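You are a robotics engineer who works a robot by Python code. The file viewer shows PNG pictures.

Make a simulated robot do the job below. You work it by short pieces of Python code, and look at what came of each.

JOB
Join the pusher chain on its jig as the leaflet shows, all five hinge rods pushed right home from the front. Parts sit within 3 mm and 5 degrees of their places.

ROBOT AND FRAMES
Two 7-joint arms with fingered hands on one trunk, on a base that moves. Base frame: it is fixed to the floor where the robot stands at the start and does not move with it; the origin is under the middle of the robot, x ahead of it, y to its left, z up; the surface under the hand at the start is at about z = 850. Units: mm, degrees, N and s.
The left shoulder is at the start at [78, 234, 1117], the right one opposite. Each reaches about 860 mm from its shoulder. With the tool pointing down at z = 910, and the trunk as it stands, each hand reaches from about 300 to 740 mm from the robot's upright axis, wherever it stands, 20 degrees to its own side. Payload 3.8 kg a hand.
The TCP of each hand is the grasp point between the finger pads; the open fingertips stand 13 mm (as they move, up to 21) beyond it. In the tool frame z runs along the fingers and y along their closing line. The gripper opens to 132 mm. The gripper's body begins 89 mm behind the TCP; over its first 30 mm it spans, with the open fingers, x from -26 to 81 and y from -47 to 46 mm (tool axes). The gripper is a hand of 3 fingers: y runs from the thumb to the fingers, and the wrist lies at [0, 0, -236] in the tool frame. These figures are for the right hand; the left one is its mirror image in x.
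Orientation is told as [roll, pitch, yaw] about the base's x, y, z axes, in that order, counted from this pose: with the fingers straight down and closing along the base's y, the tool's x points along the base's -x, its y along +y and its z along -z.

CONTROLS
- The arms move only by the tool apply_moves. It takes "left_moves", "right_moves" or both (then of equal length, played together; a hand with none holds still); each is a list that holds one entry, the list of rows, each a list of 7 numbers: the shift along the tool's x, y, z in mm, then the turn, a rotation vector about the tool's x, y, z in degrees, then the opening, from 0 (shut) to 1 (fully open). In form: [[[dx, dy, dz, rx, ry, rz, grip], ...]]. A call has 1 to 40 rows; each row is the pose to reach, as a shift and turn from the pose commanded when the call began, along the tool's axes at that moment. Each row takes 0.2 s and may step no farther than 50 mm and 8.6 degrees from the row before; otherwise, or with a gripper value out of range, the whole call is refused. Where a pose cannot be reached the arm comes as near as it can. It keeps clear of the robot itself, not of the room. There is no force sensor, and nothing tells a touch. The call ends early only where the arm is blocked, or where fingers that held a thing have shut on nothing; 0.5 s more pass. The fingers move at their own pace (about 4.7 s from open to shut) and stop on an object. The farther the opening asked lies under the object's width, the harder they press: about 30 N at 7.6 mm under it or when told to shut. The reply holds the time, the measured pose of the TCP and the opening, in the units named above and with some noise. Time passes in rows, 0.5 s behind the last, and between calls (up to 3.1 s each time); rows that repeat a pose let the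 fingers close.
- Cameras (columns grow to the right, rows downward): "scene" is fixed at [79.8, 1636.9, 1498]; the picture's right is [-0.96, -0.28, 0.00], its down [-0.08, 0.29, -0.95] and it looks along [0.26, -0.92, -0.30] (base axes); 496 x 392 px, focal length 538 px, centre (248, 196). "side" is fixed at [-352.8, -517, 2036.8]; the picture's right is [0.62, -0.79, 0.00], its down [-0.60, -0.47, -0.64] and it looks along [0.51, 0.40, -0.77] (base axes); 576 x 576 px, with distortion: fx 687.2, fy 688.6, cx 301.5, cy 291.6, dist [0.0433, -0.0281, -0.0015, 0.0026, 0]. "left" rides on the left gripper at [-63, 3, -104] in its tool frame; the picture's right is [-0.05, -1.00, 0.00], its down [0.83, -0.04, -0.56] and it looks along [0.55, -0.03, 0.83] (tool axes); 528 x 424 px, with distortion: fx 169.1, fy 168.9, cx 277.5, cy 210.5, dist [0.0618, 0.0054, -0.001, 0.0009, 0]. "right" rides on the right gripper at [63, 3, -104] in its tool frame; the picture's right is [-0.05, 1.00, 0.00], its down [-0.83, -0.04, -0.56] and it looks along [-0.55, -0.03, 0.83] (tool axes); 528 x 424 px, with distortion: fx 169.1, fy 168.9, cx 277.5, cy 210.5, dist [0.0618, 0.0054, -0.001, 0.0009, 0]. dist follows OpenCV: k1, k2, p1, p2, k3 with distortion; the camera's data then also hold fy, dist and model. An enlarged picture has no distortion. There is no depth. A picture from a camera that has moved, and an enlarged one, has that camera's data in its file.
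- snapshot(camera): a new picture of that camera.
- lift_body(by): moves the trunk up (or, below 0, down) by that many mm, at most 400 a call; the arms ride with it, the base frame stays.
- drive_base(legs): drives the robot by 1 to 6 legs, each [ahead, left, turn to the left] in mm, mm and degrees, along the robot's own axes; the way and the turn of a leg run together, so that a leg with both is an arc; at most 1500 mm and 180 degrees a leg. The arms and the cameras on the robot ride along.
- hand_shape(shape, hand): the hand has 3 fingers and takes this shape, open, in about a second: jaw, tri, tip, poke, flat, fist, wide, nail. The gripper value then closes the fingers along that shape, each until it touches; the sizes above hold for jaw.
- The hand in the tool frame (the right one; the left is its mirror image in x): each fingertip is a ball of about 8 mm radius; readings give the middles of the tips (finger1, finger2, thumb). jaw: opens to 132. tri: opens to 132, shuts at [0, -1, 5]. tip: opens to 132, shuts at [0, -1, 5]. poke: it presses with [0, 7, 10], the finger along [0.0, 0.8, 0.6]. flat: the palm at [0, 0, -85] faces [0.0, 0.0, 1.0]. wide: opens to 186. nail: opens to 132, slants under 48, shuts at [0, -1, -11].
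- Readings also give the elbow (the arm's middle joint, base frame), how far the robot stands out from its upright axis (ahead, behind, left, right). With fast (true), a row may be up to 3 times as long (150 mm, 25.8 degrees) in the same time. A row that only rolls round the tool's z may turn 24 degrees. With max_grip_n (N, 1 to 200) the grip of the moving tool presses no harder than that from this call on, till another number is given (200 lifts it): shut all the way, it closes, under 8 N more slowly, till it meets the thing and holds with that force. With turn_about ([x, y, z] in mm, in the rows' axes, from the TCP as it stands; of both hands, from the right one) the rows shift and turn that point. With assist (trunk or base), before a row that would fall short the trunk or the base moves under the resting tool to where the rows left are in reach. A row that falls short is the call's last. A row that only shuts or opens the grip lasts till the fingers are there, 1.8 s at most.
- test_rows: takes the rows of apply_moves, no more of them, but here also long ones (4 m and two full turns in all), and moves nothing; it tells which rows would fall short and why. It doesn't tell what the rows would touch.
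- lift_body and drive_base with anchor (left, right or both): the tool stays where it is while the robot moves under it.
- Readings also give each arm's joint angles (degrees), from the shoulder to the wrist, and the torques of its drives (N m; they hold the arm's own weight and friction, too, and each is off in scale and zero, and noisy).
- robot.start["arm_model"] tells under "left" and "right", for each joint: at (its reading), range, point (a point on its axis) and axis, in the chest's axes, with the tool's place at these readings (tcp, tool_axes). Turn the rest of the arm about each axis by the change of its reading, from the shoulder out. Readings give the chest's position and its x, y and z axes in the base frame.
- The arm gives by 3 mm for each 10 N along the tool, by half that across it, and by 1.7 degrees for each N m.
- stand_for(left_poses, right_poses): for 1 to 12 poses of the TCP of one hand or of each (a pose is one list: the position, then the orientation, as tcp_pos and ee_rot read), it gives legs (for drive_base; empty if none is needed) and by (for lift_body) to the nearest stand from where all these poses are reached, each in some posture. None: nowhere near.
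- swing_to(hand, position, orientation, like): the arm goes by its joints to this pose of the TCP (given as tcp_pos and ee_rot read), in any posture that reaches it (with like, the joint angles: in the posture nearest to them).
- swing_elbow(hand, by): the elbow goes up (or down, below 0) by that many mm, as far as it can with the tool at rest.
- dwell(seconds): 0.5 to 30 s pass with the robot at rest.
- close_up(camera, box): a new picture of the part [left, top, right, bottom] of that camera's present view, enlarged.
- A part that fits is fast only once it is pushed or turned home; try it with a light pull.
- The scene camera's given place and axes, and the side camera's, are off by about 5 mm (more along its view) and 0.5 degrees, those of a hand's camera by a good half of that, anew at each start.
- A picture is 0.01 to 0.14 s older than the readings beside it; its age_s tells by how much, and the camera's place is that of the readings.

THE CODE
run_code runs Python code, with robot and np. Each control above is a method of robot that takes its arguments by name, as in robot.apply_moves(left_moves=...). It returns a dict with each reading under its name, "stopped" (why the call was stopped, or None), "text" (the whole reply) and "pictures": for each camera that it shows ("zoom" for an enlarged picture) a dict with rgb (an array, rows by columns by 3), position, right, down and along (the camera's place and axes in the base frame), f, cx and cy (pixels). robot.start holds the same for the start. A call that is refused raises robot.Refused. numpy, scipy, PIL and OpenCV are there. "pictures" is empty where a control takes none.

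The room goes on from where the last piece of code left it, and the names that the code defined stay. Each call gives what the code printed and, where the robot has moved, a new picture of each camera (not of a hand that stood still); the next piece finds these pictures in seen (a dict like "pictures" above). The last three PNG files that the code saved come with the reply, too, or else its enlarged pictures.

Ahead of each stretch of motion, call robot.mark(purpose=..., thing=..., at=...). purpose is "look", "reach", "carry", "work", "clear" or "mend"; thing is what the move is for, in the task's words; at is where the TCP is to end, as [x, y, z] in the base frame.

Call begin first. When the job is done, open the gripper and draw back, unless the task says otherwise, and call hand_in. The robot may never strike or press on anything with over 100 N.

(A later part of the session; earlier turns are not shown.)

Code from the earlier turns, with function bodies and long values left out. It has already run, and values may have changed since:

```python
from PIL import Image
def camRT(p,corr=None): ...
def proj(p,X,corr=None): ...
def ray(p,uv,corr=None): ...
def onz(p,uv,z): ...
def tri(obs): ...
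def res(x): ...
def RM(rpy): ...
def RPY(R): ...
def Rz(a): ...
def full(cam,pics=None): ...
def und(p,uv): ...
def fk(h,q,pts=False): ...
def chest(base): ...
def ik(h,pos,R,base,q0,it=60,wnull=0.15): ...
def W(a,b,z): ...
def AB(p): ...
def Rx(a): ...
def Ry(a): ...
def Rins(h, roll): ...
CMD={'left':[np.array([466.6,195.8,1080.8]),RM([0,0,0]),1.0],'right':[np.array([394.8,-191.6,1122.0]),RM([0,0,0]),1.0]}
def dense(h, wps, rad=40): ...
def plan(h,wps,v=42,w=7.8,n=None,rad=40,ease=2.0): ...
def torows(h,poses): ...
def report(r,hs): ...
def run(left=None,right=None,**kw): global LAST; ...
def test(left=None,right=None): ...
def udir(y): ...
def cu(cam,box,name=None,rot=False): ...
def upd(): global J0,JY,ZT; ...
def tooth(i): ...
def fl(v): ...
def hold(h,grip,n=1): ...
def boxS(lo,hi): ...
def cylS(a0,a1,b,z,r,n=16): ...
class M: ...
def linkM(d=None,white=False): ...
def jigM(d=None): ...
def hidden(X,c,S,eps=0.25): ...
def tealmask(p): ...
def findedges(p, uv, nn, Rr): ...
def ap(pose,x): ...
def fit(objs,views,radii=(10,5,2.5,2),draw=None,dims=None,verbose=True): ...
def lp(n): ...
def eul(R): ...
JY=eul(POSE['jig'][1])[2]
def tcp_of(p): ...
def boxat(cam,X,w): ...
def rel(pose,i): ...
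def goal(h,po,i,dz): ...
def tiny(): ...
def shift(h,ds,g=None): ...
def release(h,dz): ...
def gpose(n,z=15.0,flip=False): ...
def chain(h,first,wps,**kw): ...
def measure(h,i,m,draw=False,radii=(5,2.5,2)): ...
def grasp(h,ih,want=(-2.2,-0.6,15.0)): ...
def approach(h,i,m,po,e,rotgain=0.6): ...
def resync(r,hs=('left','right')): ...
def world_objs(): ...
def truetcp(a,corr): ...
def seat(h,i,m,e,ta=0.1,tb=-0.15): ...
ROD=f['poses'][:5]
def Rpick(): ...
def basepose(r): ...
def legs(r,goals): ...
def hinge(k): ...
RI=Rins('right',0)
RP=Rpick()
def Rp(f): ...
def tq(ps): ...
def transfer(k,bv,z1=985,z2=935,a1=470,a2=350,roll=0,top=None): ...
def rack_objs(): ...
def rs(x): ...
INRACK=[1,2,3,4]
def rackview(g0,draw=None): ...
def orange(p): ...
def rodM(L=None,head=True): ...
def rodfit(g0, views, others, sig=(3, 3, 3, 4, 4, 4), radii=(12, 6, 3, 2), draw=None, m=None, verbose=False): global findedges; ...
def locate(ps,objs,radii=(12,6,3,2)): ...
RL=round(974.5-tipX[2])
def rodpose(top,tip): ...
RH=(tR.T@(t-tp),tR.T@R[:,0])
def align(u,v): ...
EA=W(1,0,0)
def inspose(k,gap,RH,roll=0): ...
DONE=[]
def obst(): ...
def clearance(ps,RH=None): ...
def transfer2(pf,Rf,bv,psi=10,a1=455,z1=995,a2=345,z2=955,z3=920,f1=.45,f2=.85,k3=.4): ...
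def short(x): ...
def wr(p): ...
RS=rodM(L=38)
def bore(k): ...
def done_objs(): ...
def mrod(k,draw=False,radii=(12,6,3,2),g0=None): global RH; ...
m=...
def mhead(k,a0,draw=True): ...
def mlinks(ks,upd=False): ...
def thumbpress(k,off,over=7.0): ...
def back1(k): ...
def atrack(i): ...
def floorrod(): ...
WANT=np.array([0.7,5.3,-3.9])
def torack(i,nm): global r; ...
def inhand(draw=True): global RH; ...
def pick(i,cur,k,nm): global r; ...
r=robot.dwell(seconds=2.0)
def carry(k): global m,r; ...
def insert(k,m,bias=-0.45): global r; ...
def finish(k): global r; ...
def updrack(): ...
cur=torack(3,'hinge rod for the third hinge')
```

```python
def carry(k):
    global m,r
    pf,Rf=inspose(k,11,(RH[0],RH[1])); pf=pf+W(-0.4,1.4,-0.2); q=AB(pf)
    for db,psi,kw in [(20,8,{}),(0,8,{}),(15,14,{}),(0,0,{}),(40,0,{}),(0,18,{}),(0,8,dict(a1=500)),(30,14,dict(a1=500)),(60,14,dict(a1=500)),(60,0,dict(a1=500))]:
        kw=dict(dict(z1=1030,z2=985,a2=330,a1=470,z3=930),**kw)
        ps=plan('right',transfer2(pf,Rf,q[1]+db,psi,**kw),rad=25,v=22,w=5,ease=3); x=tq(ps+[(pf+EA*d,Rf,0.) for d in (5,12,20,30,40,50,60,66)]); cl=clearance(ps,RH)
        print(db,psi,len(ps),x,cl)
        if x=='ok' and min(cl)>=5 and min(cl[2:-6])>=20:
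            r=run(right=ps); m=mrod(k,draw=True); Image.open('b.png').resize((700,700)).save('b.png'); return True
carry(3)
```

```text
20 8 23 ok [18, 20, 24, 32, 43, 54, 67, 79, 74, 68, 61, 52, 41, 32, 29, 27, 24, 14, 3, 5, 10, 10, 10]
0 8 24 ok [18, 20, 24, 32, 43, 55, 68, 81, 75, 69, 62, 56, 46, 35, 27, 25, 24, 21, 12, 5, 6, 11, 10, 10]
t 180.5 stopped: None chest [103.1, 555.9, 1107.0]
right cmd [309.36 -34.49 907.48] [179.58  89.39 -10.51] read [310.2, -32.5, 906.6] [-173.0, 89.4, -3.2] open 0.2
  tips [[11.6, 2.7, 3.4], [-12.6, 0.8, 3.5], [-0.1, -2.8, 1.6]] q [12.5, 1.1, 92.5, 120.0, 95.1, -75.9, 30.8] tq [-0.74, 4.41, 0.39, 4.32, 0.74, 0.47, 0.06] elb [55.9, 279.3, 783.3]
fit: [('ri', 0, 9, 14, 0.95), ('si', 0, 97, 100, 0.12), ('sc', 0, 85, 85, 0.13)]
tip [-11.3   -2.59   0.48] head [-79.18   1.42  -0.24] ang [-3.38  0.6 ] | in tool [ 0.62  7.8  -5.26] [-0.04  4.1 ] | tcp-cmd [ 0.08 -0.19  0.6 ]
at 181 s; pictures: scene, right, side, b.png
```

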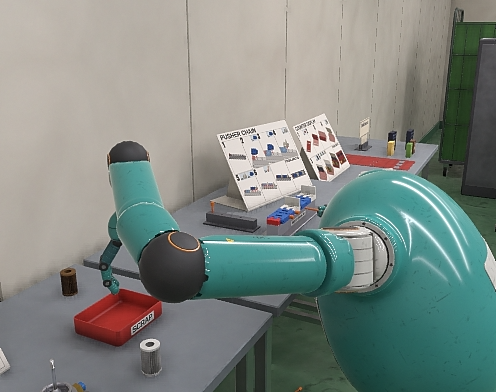

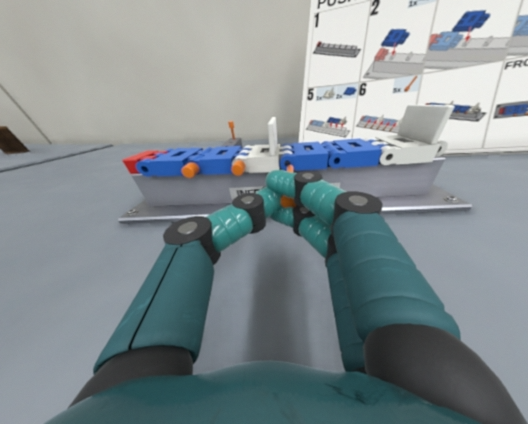

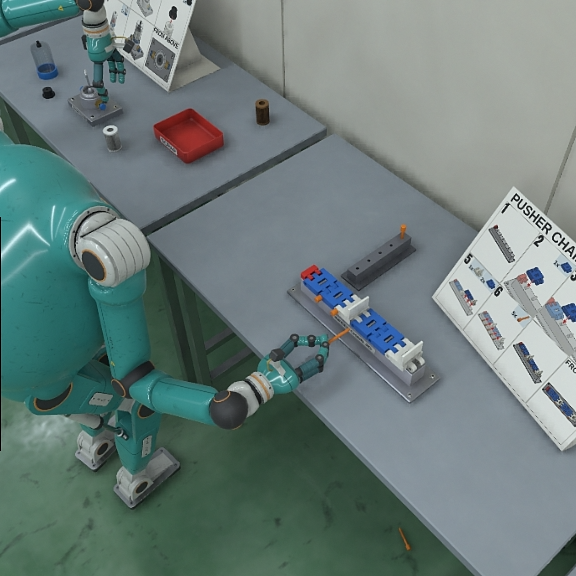

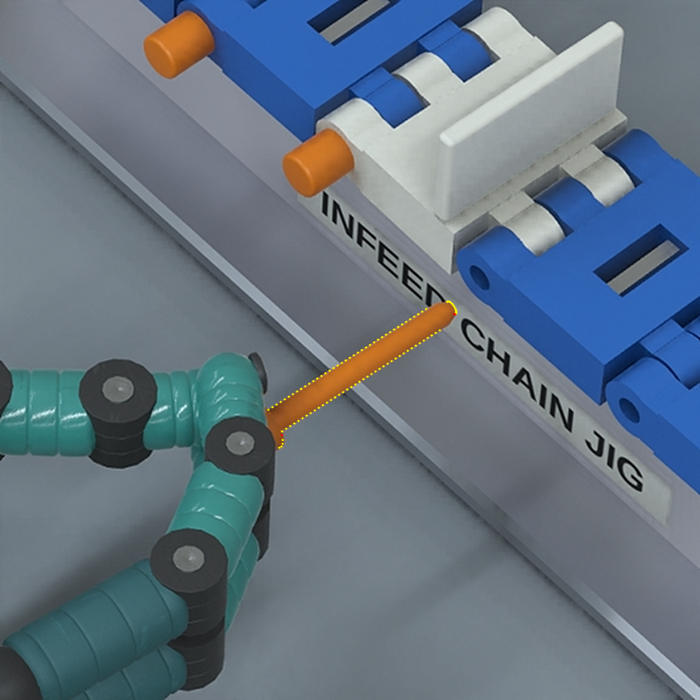

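```python
def lineup(k,m):
    global r
    if np.abs(m['tip'][1:]).max()>1.0 or np.abs(m['ang']).max()>1.2:
        dR=align(m['d'],EA); top=bore(k)-EA*(RL+4.5)
        p_=top+dR@(CMD['right'][0]-m['top'])
        ps=plan('right',[(p_,dR@CMD['right'][1],None)],n=3,ease=1); x=tq(ps); print(x)
        if x!='ok': return None
        r=run(right=ps); m=mrod(k); m['bias']=0.
    return m
m=lineup(3,m)
if m and np.abs(m['tip'][1:]).max()<1.6:
    o=insert(3,m,bias=m.get('bias',-0.45)); mlinks([2,3,4,5])
```

```text
ok
t 181.4 stopped: None chest [103.1, 555.9, 1107.0]
right cmd [315.22 -36.77 907.66] [-116.57   89.98   56.72] read [314.9, -35.1, 908.0] [-91.8, 89.7, 81.5] open 0.2
  tips [[11.6, 2.7, 3.4], [-12.6, 0.8, 3.5], [-0.1, -2.8, 1.6]] q [11.6, 4.2, 91.3, 117.1, 96.6, -77.9, 30.8] tq [-1.52, 4.4, 0.55, 4.25, 0.89, 0.32, 0.07] elb [53.0, 267.4, 785.3]
tip [-5.19 -1.18 -0.04] head [-73.19  -1.21  -0.03] ang [ 0.02 -0.  ] | in tool [ 0.58  7.9  -5.32] [-0.02  4.12] | tcp-cmd [-0.56 -1.28  0.63]
t 183.1 stopped: None chest [103.2, 555.8, 1106.5]
right cmd [336.75 -39.7  907.7 ] [-116.57   89.98   56.72] read [337.8, -39.1, 907.6] [-95.6, 89.6, 77.5] open 0.2
  tips [[11.6, 1.9, 3.4], [-12.6, 0.8, 3.5], [-0.1, -2.8, 1.6]] q [14.1, 5.1, 89.7, 116.9, 93.3, -77.0, 31.5] tq [-0.23, 4.76, 0.65, 4.35, 0.77, 0.45, 0.08] elb [69.5, 258.1, 783.1]
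tip [16.37 -0.13 -0.03] head [-51.63   0.23  -0.28] ang [-0.3   0.22] | in tool [ 0.52  7.6  -6.03] [0.18 4.46] | tcp-cmd [ 0.04 -1.3   0.4 ]
t 185.0 stopped: None chest [103.8, 556.5, 1107.1]
right cmd [365.49 -45.44 907.92] [-116.57   89.98   56.72] read [366.6, -43.5, 909.2] [-91.3, 89.7, 81.9] open 0.2
  tips [[11.6, 1.9, 3.4], [-12.6, 0.8, 3.5], [-0.1, -2.8, 1.6]] q [16.4, 6.7, 86.5, 116.0, 89.5, -74.7, 32.3] tq [0.22, 5.42, 0.48, 4.63, 0.85, 0.42, -0.01] elb [82.7, 252.1, 783.2]
head top [-21.43   0.43   0.01] in tool [ 0.01  7.87 -5.51] tcp-cmd [ 0.41 -0.68  0.99] tcp [-16.51   8.69   0.02]
link 2 (array([ 0.28, -0.03, -0.02]), array([ 0.02, -0.05, -0.04]))
link 3 (array([ 0.22,  0.17, -0.04]), array([ 0.21, -0.09, -1.42]))
link 4 (array([-0.08,  0.08,  0.08]), array([-0.28, -0.1 , -0.81]))
link 5 (array([-0.34, -0.17,  0.  ]), array([ 0.18, -0.03,  0.  ]))
at 185 s; pictures: scene, right, side, b.png
```

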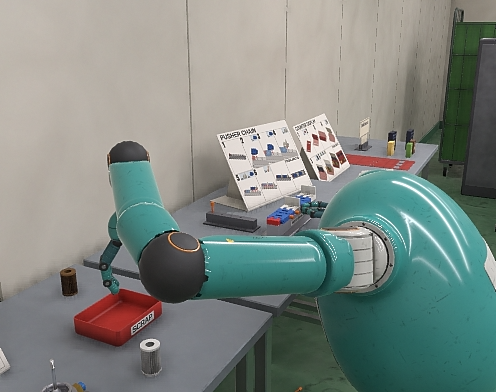

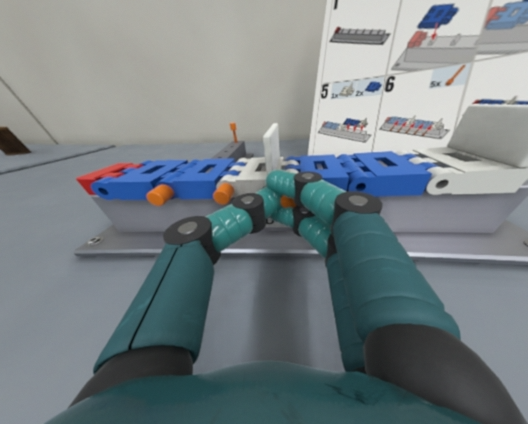

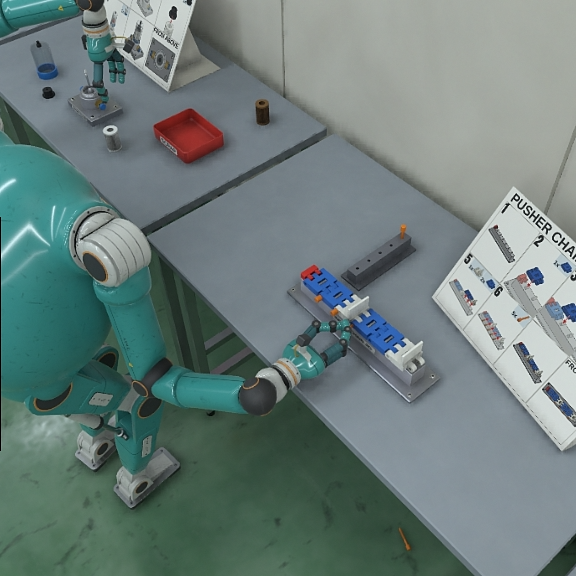

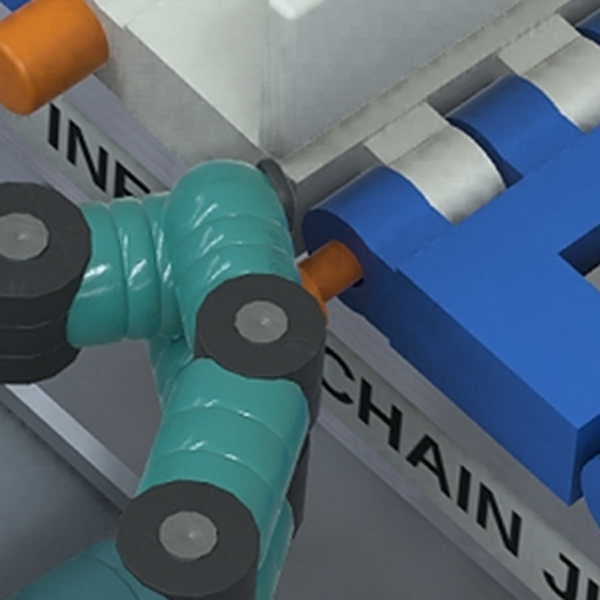

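```python
finish(3); updrack(); print('elbow',AB(r['right_elbow']))
```

```text
t 186.5 stopped: None chest [103.9, 556.7, 1107.2]
right cmd [365.2  -46.91 907.92] [-116.57   89.98   56.72] read [366.1, -45.7, 909.6] [-88.2, 89.6, 85.1] open 21.1
  tips [[12.5, 20.1, 6.2], [-11.9, 22.3, 6.0], [-0.1, -19.9, 3.7]] q [16.3, 7.0, 86.6, 115.7, 89.6, -74.7, 32.2] tq [0.47, 4.75, 0.28, 4.54, 0.71, 0.44, 0.04] elb [83.4, 249.8, 781.8]
head top [-19.73  -1.25  -0.05] in tool [-0.13  8.77 -3.91] tcp-cmd [ 0.51 -0.11  1.06] tcp [-16.4    7.75   0.09]
ok 9 [[0.5, 31.6, 0.1], [-10.8, 30.5, 0.1], [-13.1, 20.0, 0.1], [-13.1, 8.7, 0.0], [-8.6, 0.0, 0.0], [-3.0, -0.0, 0.0], [0.5, 0.0, 0.0], [4.0, 0.0, 0.0], [6.5, -0.0, 0.0]]
t 188.8 stopped: None chest [102.3, 557.0, 1107.1]
right cmd [359.38 -78.24 907.78] [-116.57   89.98   56.72] read [353.7, -75.7, 908.3] [-79.6, 89.6, 94.0] open 22.8
  tips [[11.8, 19.6, 4.8], [-12.1, 19.5, 5.2], [-0.1, -19.9, 3.7]] q [15.2, 11.9, 88.0, 108.7, 92.1, -76.3, 30.1] tq [3.15, 7.62, -2.68, 4.02, 0.24, 1.5, -0.03] elb [81.5, 223.9, 790.7]
head top [-13.78   0.01   0.  ] in tool [  0.67 -24.29  12.16] tcp-cmd [-7.25 -1.18  0.39] tcp [-23.93 -25.18  -0.72]
link 2 (array([ 0.05, -0.03, -0.03]), array([ 0.09, -0.04, -0.32]))
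link 3 (array([ 0.34, -0.  , -0.03]), array([0.19, 0.02, 0.2 ]))
link 4 (array([ 0.21, -0.1 ,  0.08]), array([-0.2 , -0.02, -1.9 ]))
link 5 (array([-0.08,  0.08, -0.02]), array([ 0.14, -0.06, -0.34]))
rack [658.24 137.99 924.74] [ 0.22 -1.49 -0.1 ]
elbow [ 37.54 235.3  790.7 ]
at 189 s; pictures: scene, right, side, b.png
```

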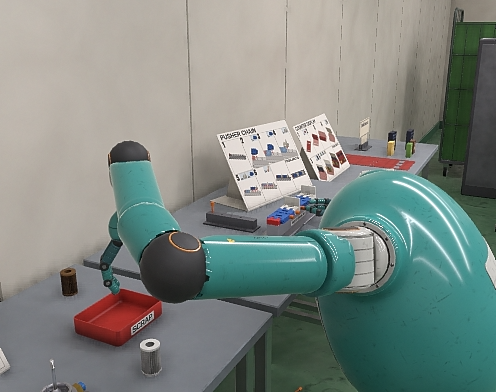

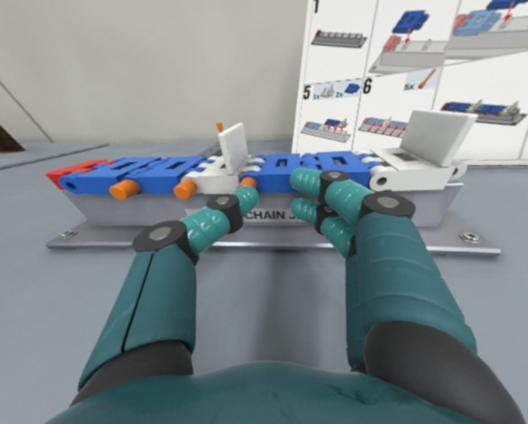

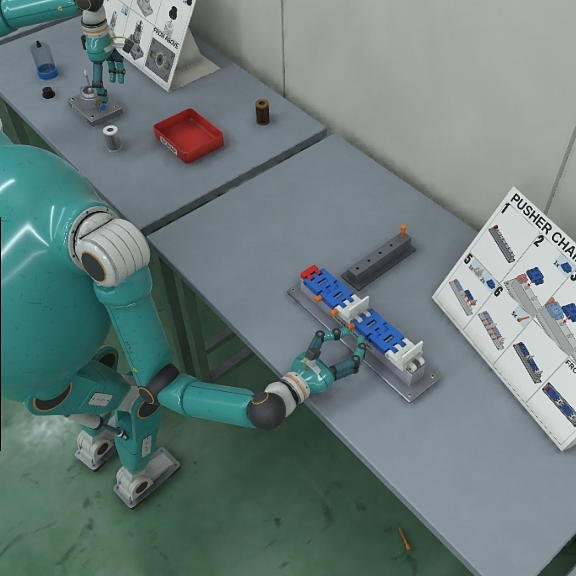

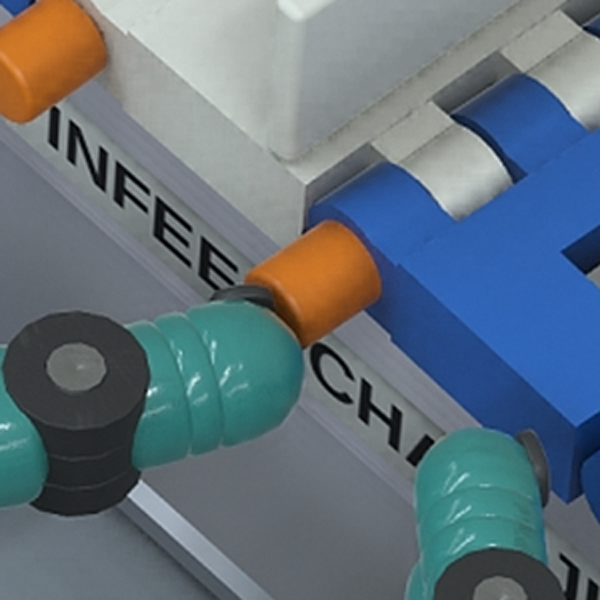

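```python
def heads():
    for k in DONE:
        s=cu('side',boxat('side',hinge(k),80)); c=cu('scene',boxat('scene',hinge(k),80))
        f=rodfit((bore(k)-EA*13,Rz(JY)),[s,c],world_objs()+[o for o,j in zip(done_objs(),DONE) if j!=k],sig=(3,3,1,0,0,0),radii=(8,4,2))
        t=f['poses'][0][0]; print('head',k,'from link face',AB(t-bore(k)),'from nominal',AB(t-hinge(k))[0].round(2),f['sd'][0][:3])
cur=torack(4,'hinge rod for the fourth hinge')
if cur is not None and np.linalg.norm(cur-WANT)<5.5:
    mlinks([1,2,3],upd=True); mlinks([4,5,6],upd=True); heads()
    p_=CMD['right'][0]+RP@(cur-WANT); x=tq([(p_+[0,0,z],RP,0.) for z in (0,10,20,30,40,48)]); print(x)
    if x=='ok':
        pick(4,cur,4,'hinge rod for the fourth hinge')
        h1=cu('right',[255,172,320,224]); Image.fromarray(h1['rgb']).save('c.png')
else: tiny()
```

```text
12 None 385 22 ok [1, 5, 9, 9, 10, 9, 11, 14, 19, 22, 22, 28, 40, 61, 80, 76, 56, 40, 32, 11, -8, -8]
t 193.8 stopped: None chest [103.4, 555.7, 1106.5]
right cmd [674.43  13.9  922.84] [  0.     0.   169.06] read [676.4, 15.1, 923.2] [-0.1, 0.0, 168.9] open 21.3
  tips [[11.8, 19.6, 4.8], [-12.1, 19.5, 5.2], [-0.2, -20.4, 5.4]] q [94.9, 59.5, -31.2, 27.4, 57.8, -102.5, 83.3] tq [16.9, 5.37, 2.51, 2.71, -0.13, -0.23, 0.08] elb [402.0, 127.4, 1109.4]
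rod [658.22 137.99 924.76] in tool [-0.66  1.3  -0.59] tcp-cmd [-0.66 -2.3   1.33]
link 1 (array([-0.08, -0.12,  0.01]), array([-0.02,  0.04, -0.36]))
link 2 (array([ 0.02, -0.05,  0.  ]), array([ 0.01, -0.01, -0.39]))
link 3 (array([ 0.29,  0.  , -0.01]), array([ 0.16, -0.04,  0.13]))
link 4 (array([ 0.13, -0.02,  0.1 ]), array([-0.29, -0.11, -1.8 ]))
link 5 (array([-0.12,  0.17,  0.05]), array([ 0.09, -0.01, -0.35]))
link 6 (array([-0.21, -0.03, -0.01]), array([0.25, 0.  , 0.09]))
head 1 from link face [-13.09  -0.19  -0.41] from nominal -12.9 [0.06 0.05 0.07]
head 2 from link face [-13.27  -0.    -0.41] from nominal -13.04 [0.07 0.06 0.08]
head 3 from link face [-12.89   0.26  -0.25] from nominal -11.98 [0.07 0.05 0.08]
ok
t 195.3 stopped: None chest [103.5, 555.6, 1106.4]
right cmd [673.85  18.08 919.54] [  0.     0.   169.06] read [674.7, 19.9, 919.9] [-0.1, 0.0, 168.9] open 0.7
  tips [[11.8, 6.6, 4.3], [-12.4, 2.9, 3.0], [0.2, -3.9, 2.6]] q [92.8, 60.2, -30.3, 31.1, 58.6, -103.1, 85.4] tq [16.52, 5.19, 2.7, 2.82, -0.23, -0.21, 0.03] elb [398.6, 120.2, 1105.6]
t 197.0 stopped: None chest [103.4, 555.7, 1106.4]
right cmd [673.85  18.08 967.54] [  0.     0.   169.06] read [675.1, 21.1, 967.0] [-0.1, 0.0, 168.9] open 0.0
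  tips [[11.7, 4.7, 3.3], [-12.4, 2.9, 3.0], [0.5, -2.3, 1.7]] q [100.6, 59.8, -31.8, 25.4, 55.8, -106.3, 82.7] tq [16.72, 3.97, 2.08, 2.81, -0.19, -0.06, 0.06] elb [407.8, 137.0, 1135.7]
fit: [('si', 0, 76, 79, 0.21), ('sc', 0, 84, 88, 0.2)]
in tool [ 1.35  9.12 -8.38] [-1.34  5.44 57.03] tip [656.09 128.93 908.27] tcp-cmd [-1.86 -1.3   0.09]
at 197 s; pictures: scene, right, side, a.png, b.png, c.png
```

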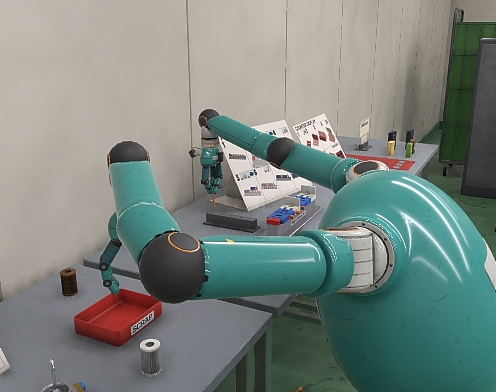

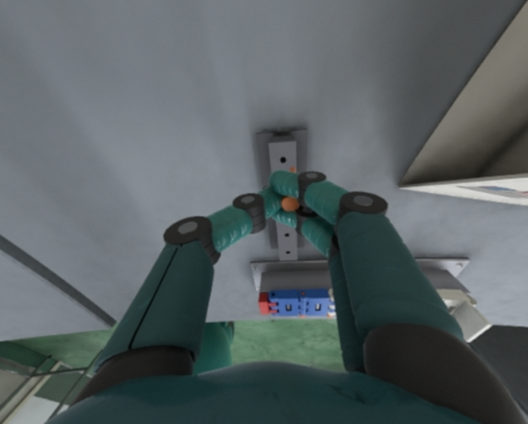

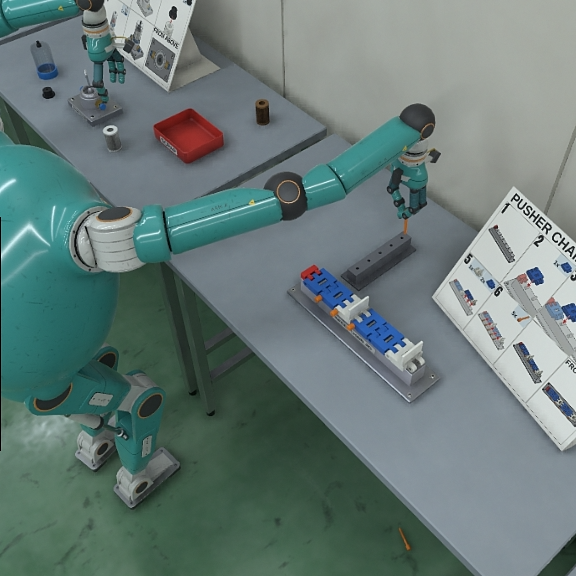

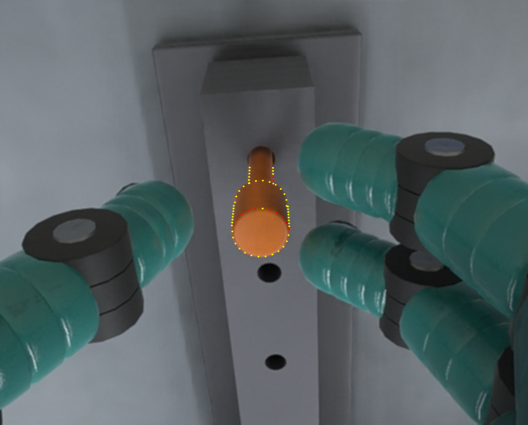

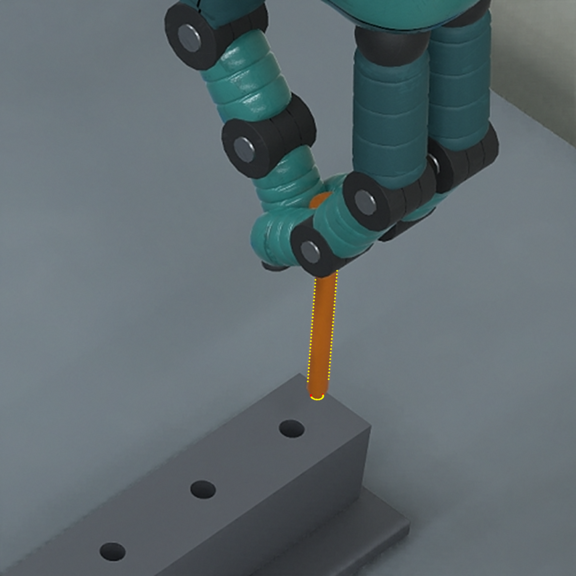

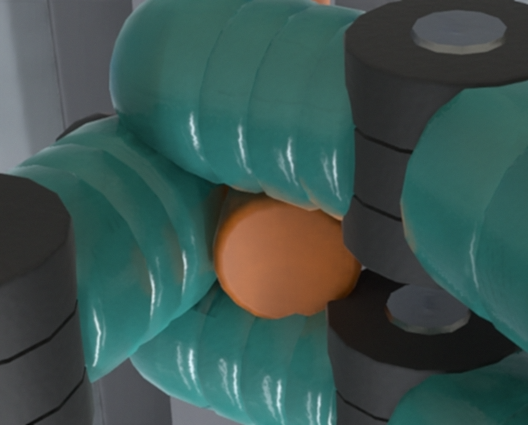

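```python
r=robot.dwell(seconds=2.0); report(r,['right']); RH0=RH; inhand()
h2=cu('right',[255,172,320,224]); Image.fromarray(h2['rgb']).save('c.png')
```

```text
t 199.0 stopped: None chest [103.4, 555.7, 1106.4]
right cmd [673.85  18.08 967.54] [  0.     0.   169.06] read [675.2, 21.2, 966.8] [-0.1, 0.0, 168.9] open 0.0
  tips [[11.8, 3.8, 4.2], [-12.4, 2.9, 3.0], [-0.3, -1.8, 1.4]] q [100.6, 59.8, -31.8, 25.5, 55.8, -106.3, 82.7] tq [16.79, 4.39, 2.06, 2.83, -0.2, -0.12, 0.04] elb [407.8, 137.0, 1135.7]
fit: [('si', 0, 78, 80, 0.26), ('sc', 0, 86, 88, 0.2)]
in tool [ 1.42  8.5  -8.03] [-1.57  8.21 56.69] tip [656.07 126.43 908.09] tcp-cmd [-1.71 -1.13 -0.14]
at 199 s; pictures: scene, side, b.png, c.png
```

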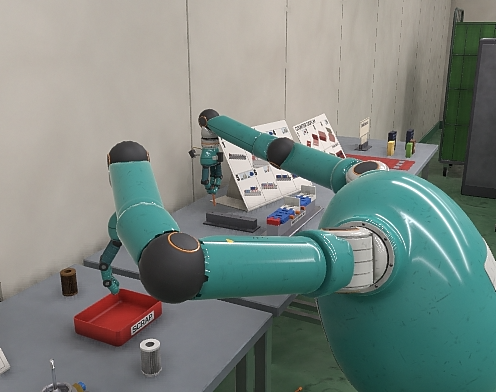

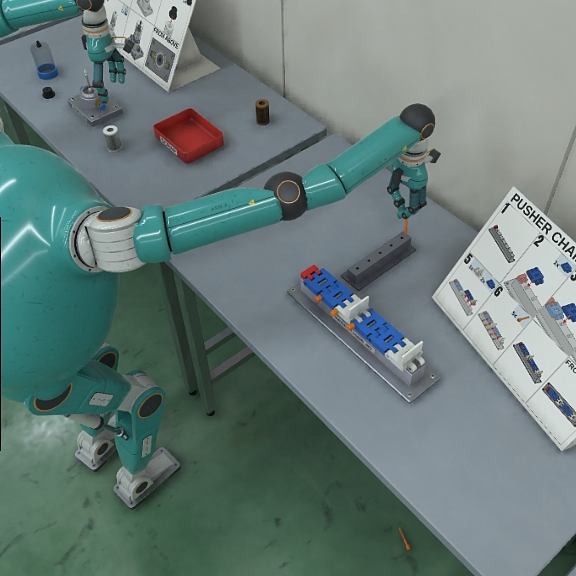

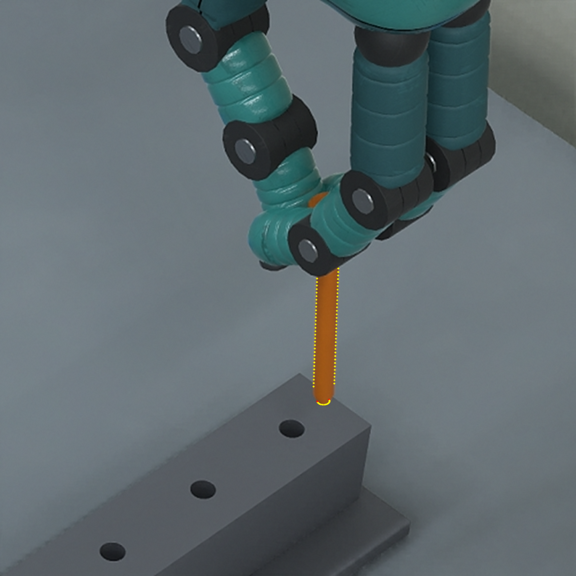

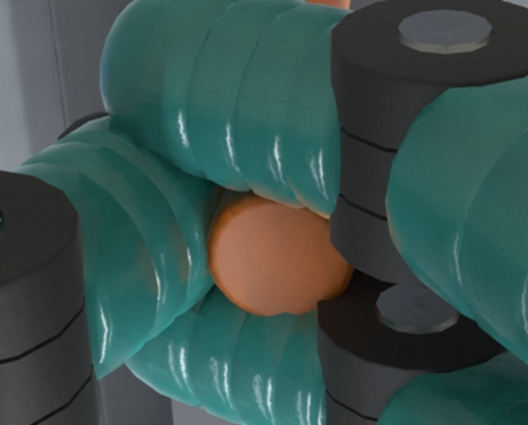

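```python
dd=RH[1]+[0,0.02,0]; RH=(RH[0],dd/np.linalg.norm(dd))
def carry(k):
    global m,r
    pf,Rf=inspose(k,12,(RH[0],RH[1])); pf=pf+W(-0.2,0.9,-0.4); q=AB(pf)
    for db,psi,kw in [(10,4,{}),(20,0,{}),(0,8,{}),(15,14,{}),(0,0,{}),(40,0,{}),(0,-8,{}),(0,8,dict(a1=500)),(30,0,dict(a1=500)),(60,-8,dict(a1=500)),(60,0,dict(a1=500))]:
        kw=dict(dict(z1=1030,z2=975,a2=328,a1=470,z3=928),**kw)
        ps=plan('right',transfer2(pf,Rf,q[1]+db,psi,**kw),rad=25,v=22,w=5,ease=3); x=tq(ps+[(pf+EA*d,Rf,0.) for d in (5,12,20,30,40,50,60,66)]); cl=clearance(ps,RH)
        print(db,psi,len(ps),x,cl)
        if x=='ok' and min(cl)>=6 and min(cl[2:-6])>=20:
            r=run(right=ps); m=mrod(k,draw=True,radii=(25,12,6,3,2)); Image.open('b.png').resize((700,700)).save('b.png'); return True
carry(4)
```

```text
10 4 26 ok [20, 21, 26, 36, 48, 60, 73, 87, 94, 83, 75, 71, 68, 63, 57, 51, 46, 43, 44, 42, 35, 25, 18, 13, 11, 10]
t 204.5 stopped: None chest [103.5, 555.7, 1106.3]
right cmd [300.43 -83.2  907.27] [175.32  88.43  -6.25] read [300.4, -81.0, 907.1] [-175.8, 88.4, 2.7] open 0.0
  tips [[11.8, 3.8, 4.2], [-12.1, 2.1, 3.2], [-0.3, -1.8, 1.4]] q [9.9, 14.6, 92.3, 101.6, 103.1, -83.4, 25.2] tq [-1.48, 6.33, 1.55, 4.6, 0.82, 0.41, 0.05] elb [47.1, 204.5, 800.8]
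fit: [('ri', 0, 4, 11, 1.16), ('si', 0, 88, 89, 0.12), ('sc', 0, 82, 86, 0.17)]
tip [-12.36   1.86  -0.39] head [-80.35   0.96  -1.2 ] ang [0.76 0.68] | in tool [ 0.58  7.88 -7.87] [-0.94  8.63] | tcp-cmd [-0.2   0.04  0.06]
at 204 s; pictures: scene, right, side, b.png
```

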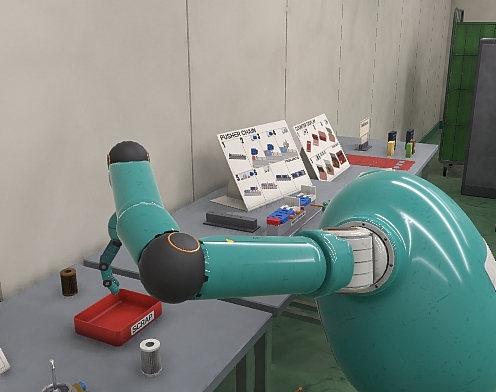

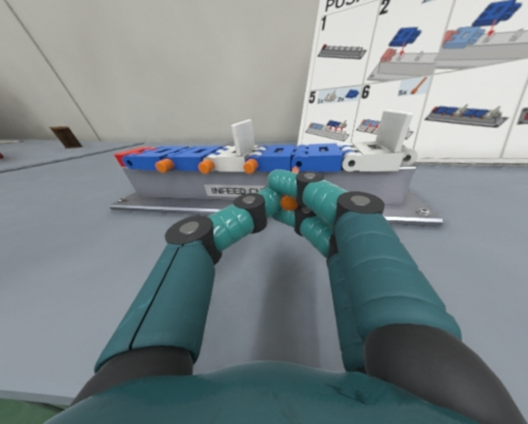

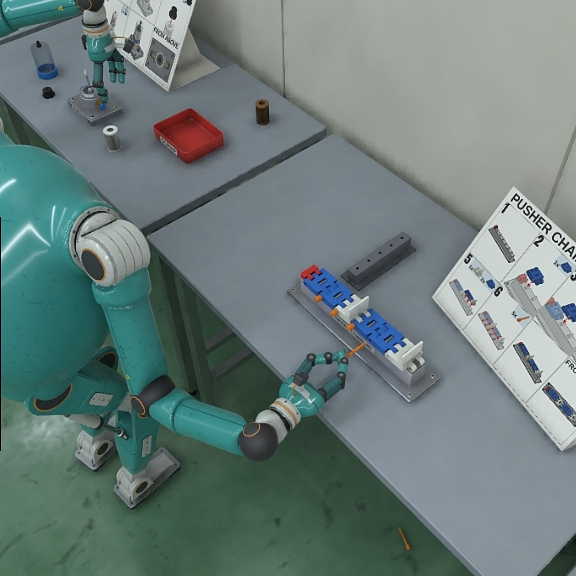

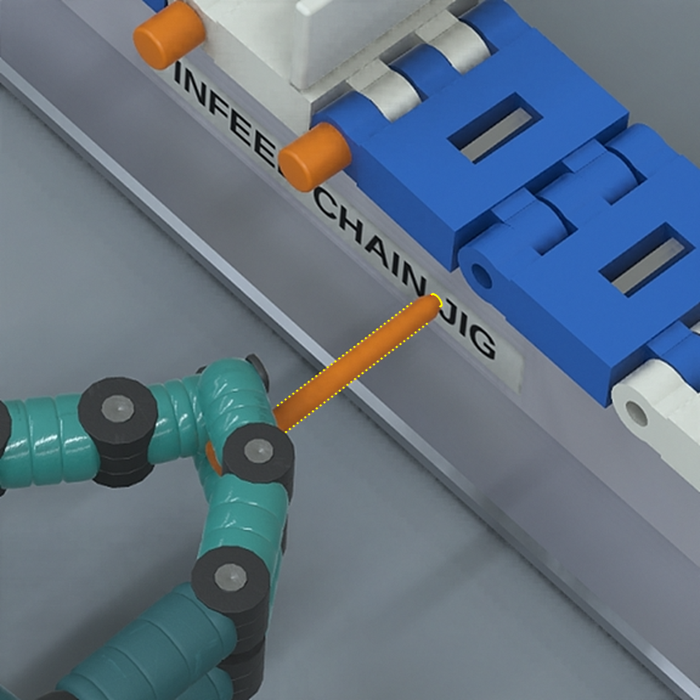

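```python
import time
robot.mark(purpose='carry',thing='hinge rod to hinge 4',at=fl(CMD['right'][0]+EA*8))
m=lineup(4,m)
```

```text
ok
t 205.3 stopped: None chest [103.5, 555.7, 1106.3]
right cmd [308.05 -85.74 908.39] [178.58  89.1   -3.75] read [308.0, -82.4, 908.3] [176.8, 89.0, -5.6] open 0.0
  tips [[11.8, 3.8, 4.2], [-12.1, 2.1, 3.2], [-0.3, -1.8, 1.4]] q [11.1, 14.8, 92.4, 102.5, 100.9, -82.7, 26.1] tq [-1.53, 6.07, 1.42, 4.58, 0.84, 0.41, 0.11] elb [53.8, 205.1, 800.0]
tip [-4.52 -0.58  0.2 ] head [-72.52  -0.1   -0.17] ang [-0.41  0.31] | in tool [ 0.46  7.66 -7.81] [-0.85  8.83] | tcp-cmd [-0.22 -0.31 -0.  ]
at 205 s; pictures: scene, right, side, b.png
```

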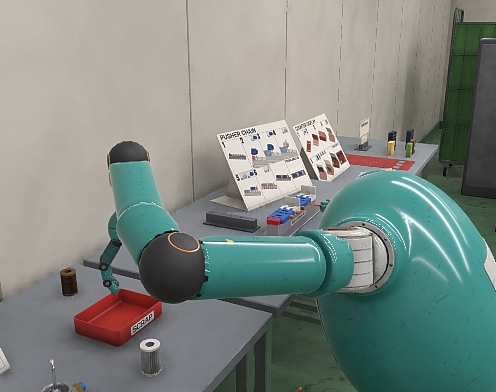

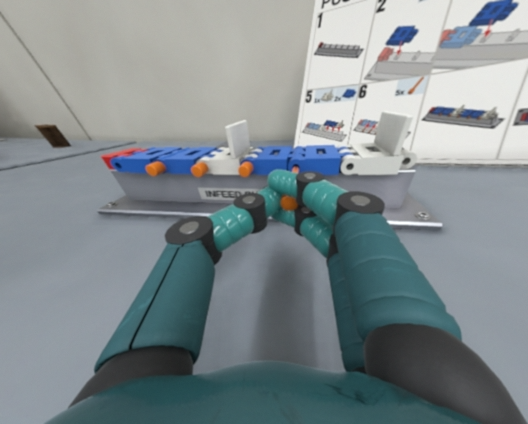

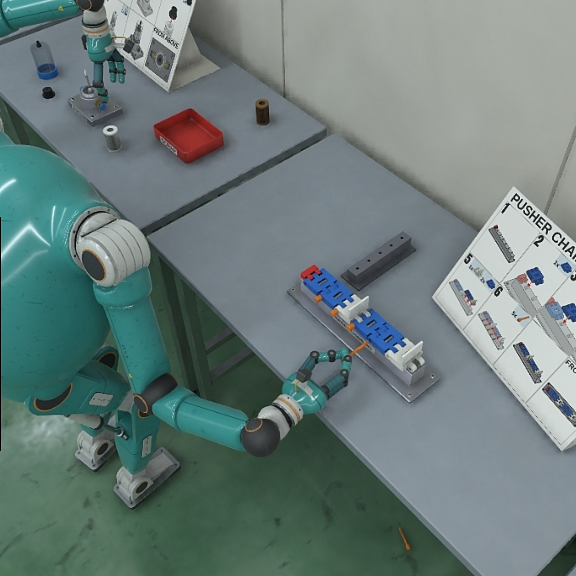

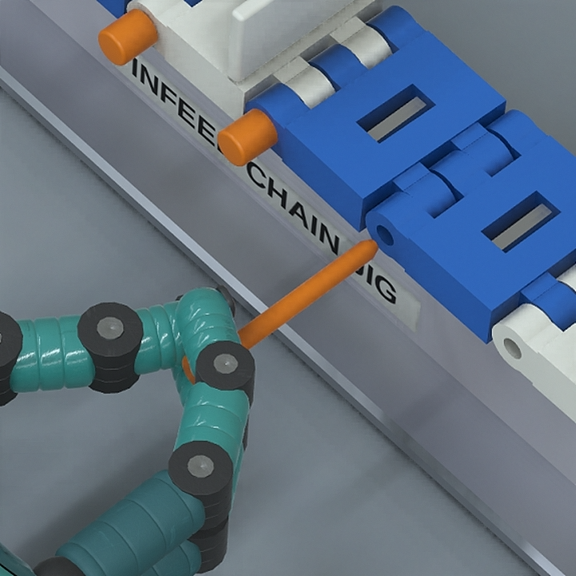

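```python
res=insert(4,m,bias=0.15); print(res)
```

```text
t 207.1 stopped: None chest [103.5, 555.7, 1106.3]
right cmd [328.74 -89.48 908.56] [178.58  89.1   -3.75] read [330.3, -88.2, 908.5] [177.7, 88.9, -4.7] open 0.0
  tips [[11.8, 3.8, 4.2], [-12.1, 2.1, 3.2], [-0.3, -1.8, 1.4]] q [12.8, 15.9, 90.2, 102.0, 98.7, -80.8, 26.4] tq [-0.72, 6.87, 1.12, 4.66, 0.86, 0.44, 0.09] elb [65.7, 198.6, 800.1]
tip [19.37 -0.64  0.55] head [-48.63  -0.38   0.88] ang [-0.22 -0.27] | in tool [ 0.65  8.02 -6.75] [-1.46  8.63] | tcp-cmd [ 1.55 -0.63  0.67]
check!
None
at 207 s; pictures: scene, right, side, b.png
```

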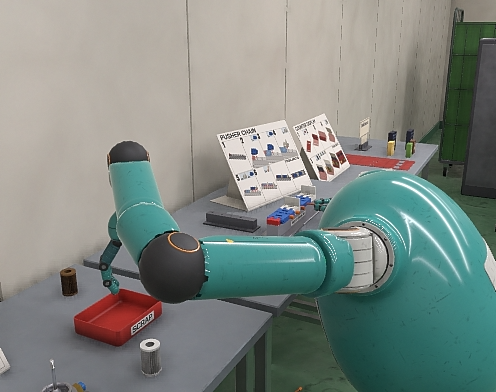

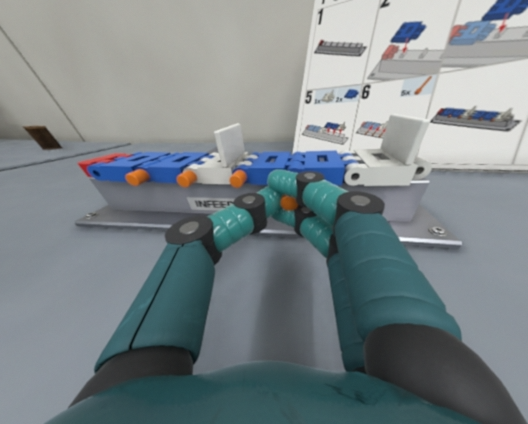

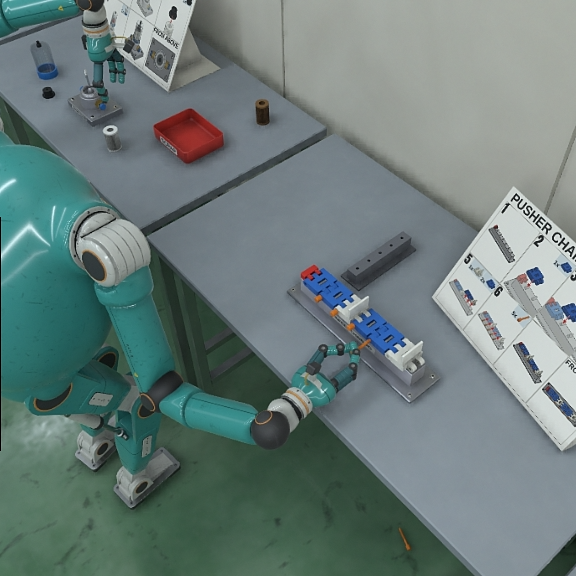

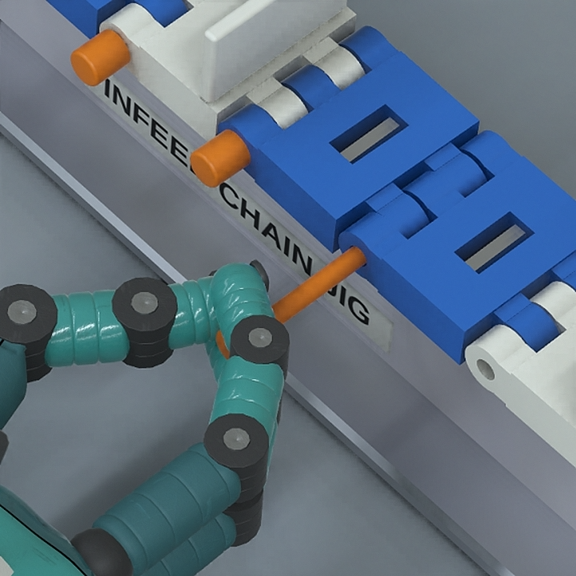

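```python
m=mrod(4)
h=-AB(m['top']-bore(4)); tcp=AB(CMD['right'][0]-bore(4))+m['off']; d=-tcp[0]-17.8; print(h,tcp,d)
ps=shift('right',[(d*f_,h[1]*.8*min(1,f_*5),h[2]*.8*min(1,f_*5)) for f_ in (.09,.24,.41,.59,.76,.91,1)])
x=tq(ps); print(x)
if x=='ok' and 18<d<28:
    r=run(right=ps); print(mhead(4,-24))
```

```text
tip [18.55 -0.55  0.58] head [-49.45  -0.48   0.86] ang [-0.05 -0.24] | in tool [ 0.65  8.01 -7.58] [-1.43  8.47] | tcp-cmd [ 1.55 -0.63  0.66]
[49.45  0.48 -0.86] [-43.12   8.55   0.33] 25.319066681121296
ok
t 208.8 stopped: None chest [103.5, 555.7, 1106.3]
right cmd [353.67 -93.91 907.87] [178.58  89.1   -3.75] read [355.1, -93.2, 907.3] [177.8, 88.8, -4.8] open 0.0
  tips [[11.8, 3.8, 4.2], [-12.1, 2.1, 3.2], [-0.3, -1.8, 1.4]] q [14.6, 17.0, 87.8, 101.1, 96.5, -78.8, 26.4] tq [-0.08, 6.63, 0.92, 4.34, 0.81, 0.35, -0.01] elb [76.1, 195.4, 800.8]
head top [-25.17  -0.05   0.01] in tool [ 0.5   7.91 -7.42] tcp-cmd [ 0.37 -0.71  0.65] tcp [-18.98   8.86  -0.37]
(array([-25.17,  -0.05,   0.01]), array([-18.98,   8.86,  -0.37]))
at 209 s; pictures: scene, right, side, b.png
```

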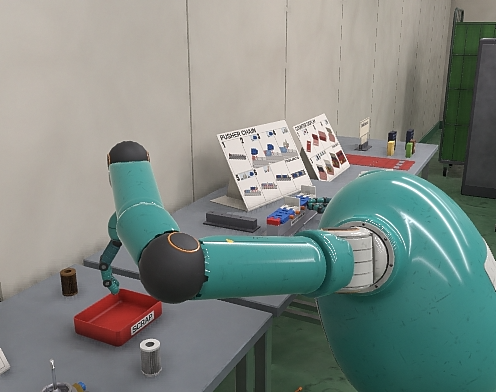

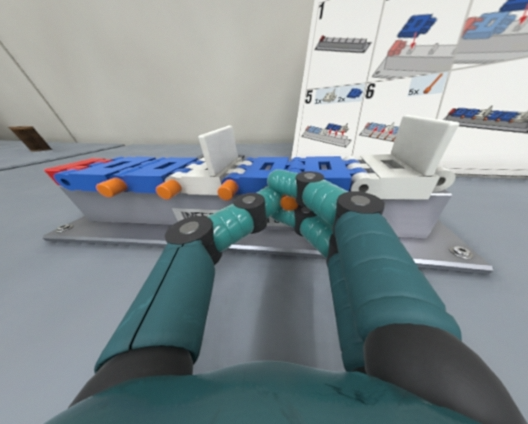

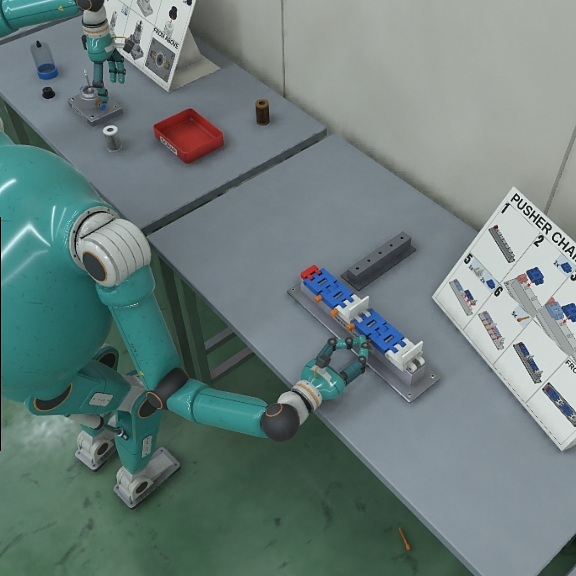

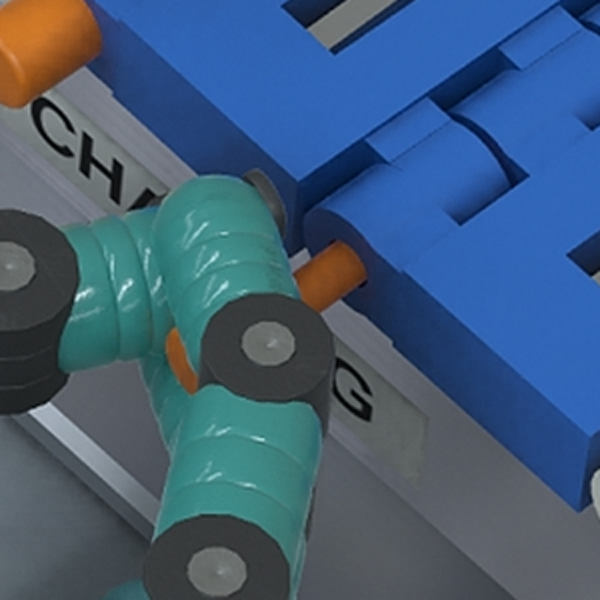

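```python
r=run(right=shift('right',[(0,0,0)],g=21/132)+shift('right',[(0,-1.5,0)],g=21/132))
hd,tc=mhead(4,-25)
print(RPY(RI), AB(CMD['right'][1][:,2]), AB(CMD['right'][1][:,1]))
```

```text
t 210.3 stopped: None chest [103.5, 555.7, 1106.4]
right cmd [353.38 -95.38 907.87] [178.58  89.1   -3.75] read [354.4, -93.2, 908.4] [177.1, 88.9, -5.5] open 23.5
  tips [[12.2, 22.4, 6.2], [-11.6, 23.5, 5.7], [0.5, -18.7, 3.5]] q [14.6, 17.2, 87.8, 100.7, 96.5, -78.8, 26.3] tq [0.36, 6.93, 0.79, 4.36, 0.77, 0.38, 0.06] elb [77.5, 193.2, 798.9]
head top [-24.93  -1.58  -0.05] in tool [ 0.34  8.3  -7.68] tcp-cmd [ 0.9  -0.37  0.73] tcp [-18.46   7.7   -0.29]
[-169.06   90.      0.  ] [0.99 0.15 0.02] [ 0.15 -0.99  0.  ]
at 210 s; pictures: scene, right, side, b.png
```

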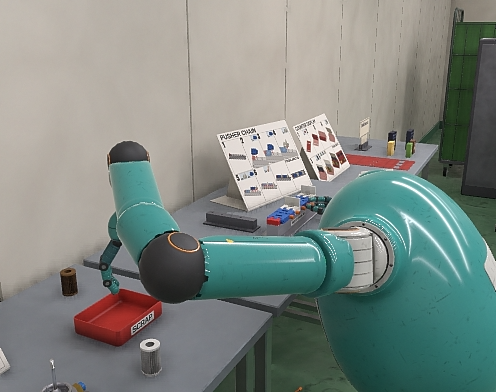

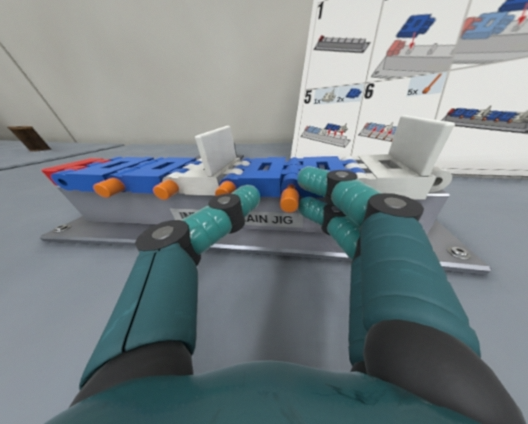

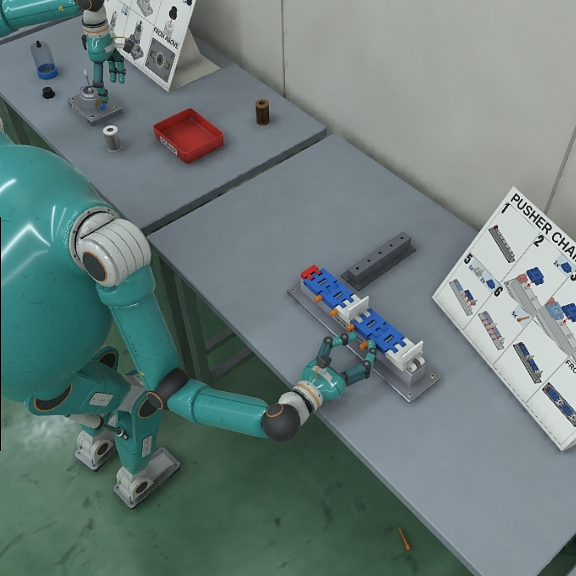

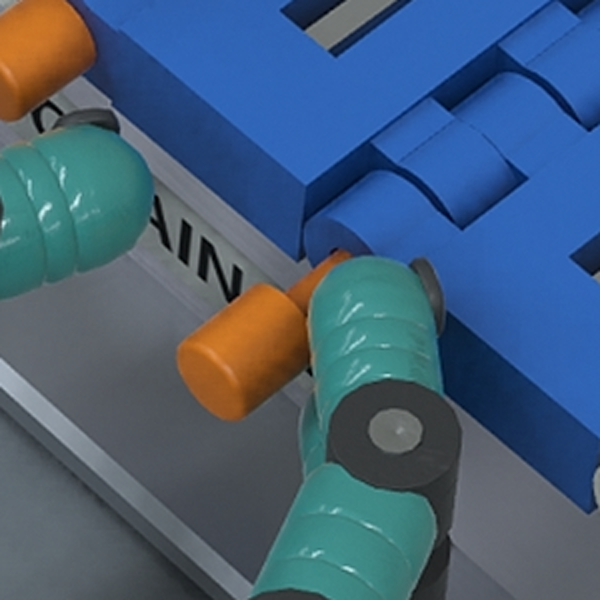

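```python
mlinks([4,5,6])
k=4
Rc=Rz(-7.5)@CMD['right'][1]; p0=CMD['right'][0]
pc=hinge(k)-12.6*EA-Rc@np.array([0.6,-22.8,12.3])-W(0,-0.3,0.5)+W(0,AB(bore(4)-hinge(4))[1]-0.8,0); back=-hd[0]-12.6+6
dq=AB(pc-p0); print(dq, AB(bore(4)-hinge(4)))
ps=plan('right',[(p0+W(dq[0]-back,-1,0),Rz(-3)@CMD['right'][1],None),(pc-EA*back,Rc,None),(pc-EA*3,None,None)],v=13,rad=5,ease=1)
ps+=[(pc+EA*x,Rc,CMD['right'][2]) for x in (0.5,4,6)]
x=tq(ps); print(x,len(ps),[fl(AB(p[0]-pc)) for p in ps])
```

```text
link 4 (array([-0.25,  0.11,  0.04]), array([-0.34, -0.04,  0.86]))
link 5 (array([0.13, 0.17, 0.06]), array([0.15, 0.01, 1.31]))
link 6 (array([ 0.26,  0.11, -0.  ]), array([ 0.28,  0.03, -0.07]))
[ -5.12 -31.6   -0.26] [ 0.03  0.62 -0.  ]
ok 10 [[-0.5, 31.4, 0.3], [-11.4, 30.9, 0.3], [-18.3, 24.8, 0.2], [-18.3, 13.8, 0.1], [-18.0, 2.9, 0.0], [-8.4, -0.0, 0.0], [-3.0, -0.0, 0.0], [0.5, 0.0, 0.0], [4.0, 0.0, 0.0], [6.0, -0.0, 0.0]]
at 210 s; pictures: scene, side, 748_zoom.png, 749_zoom.png
```

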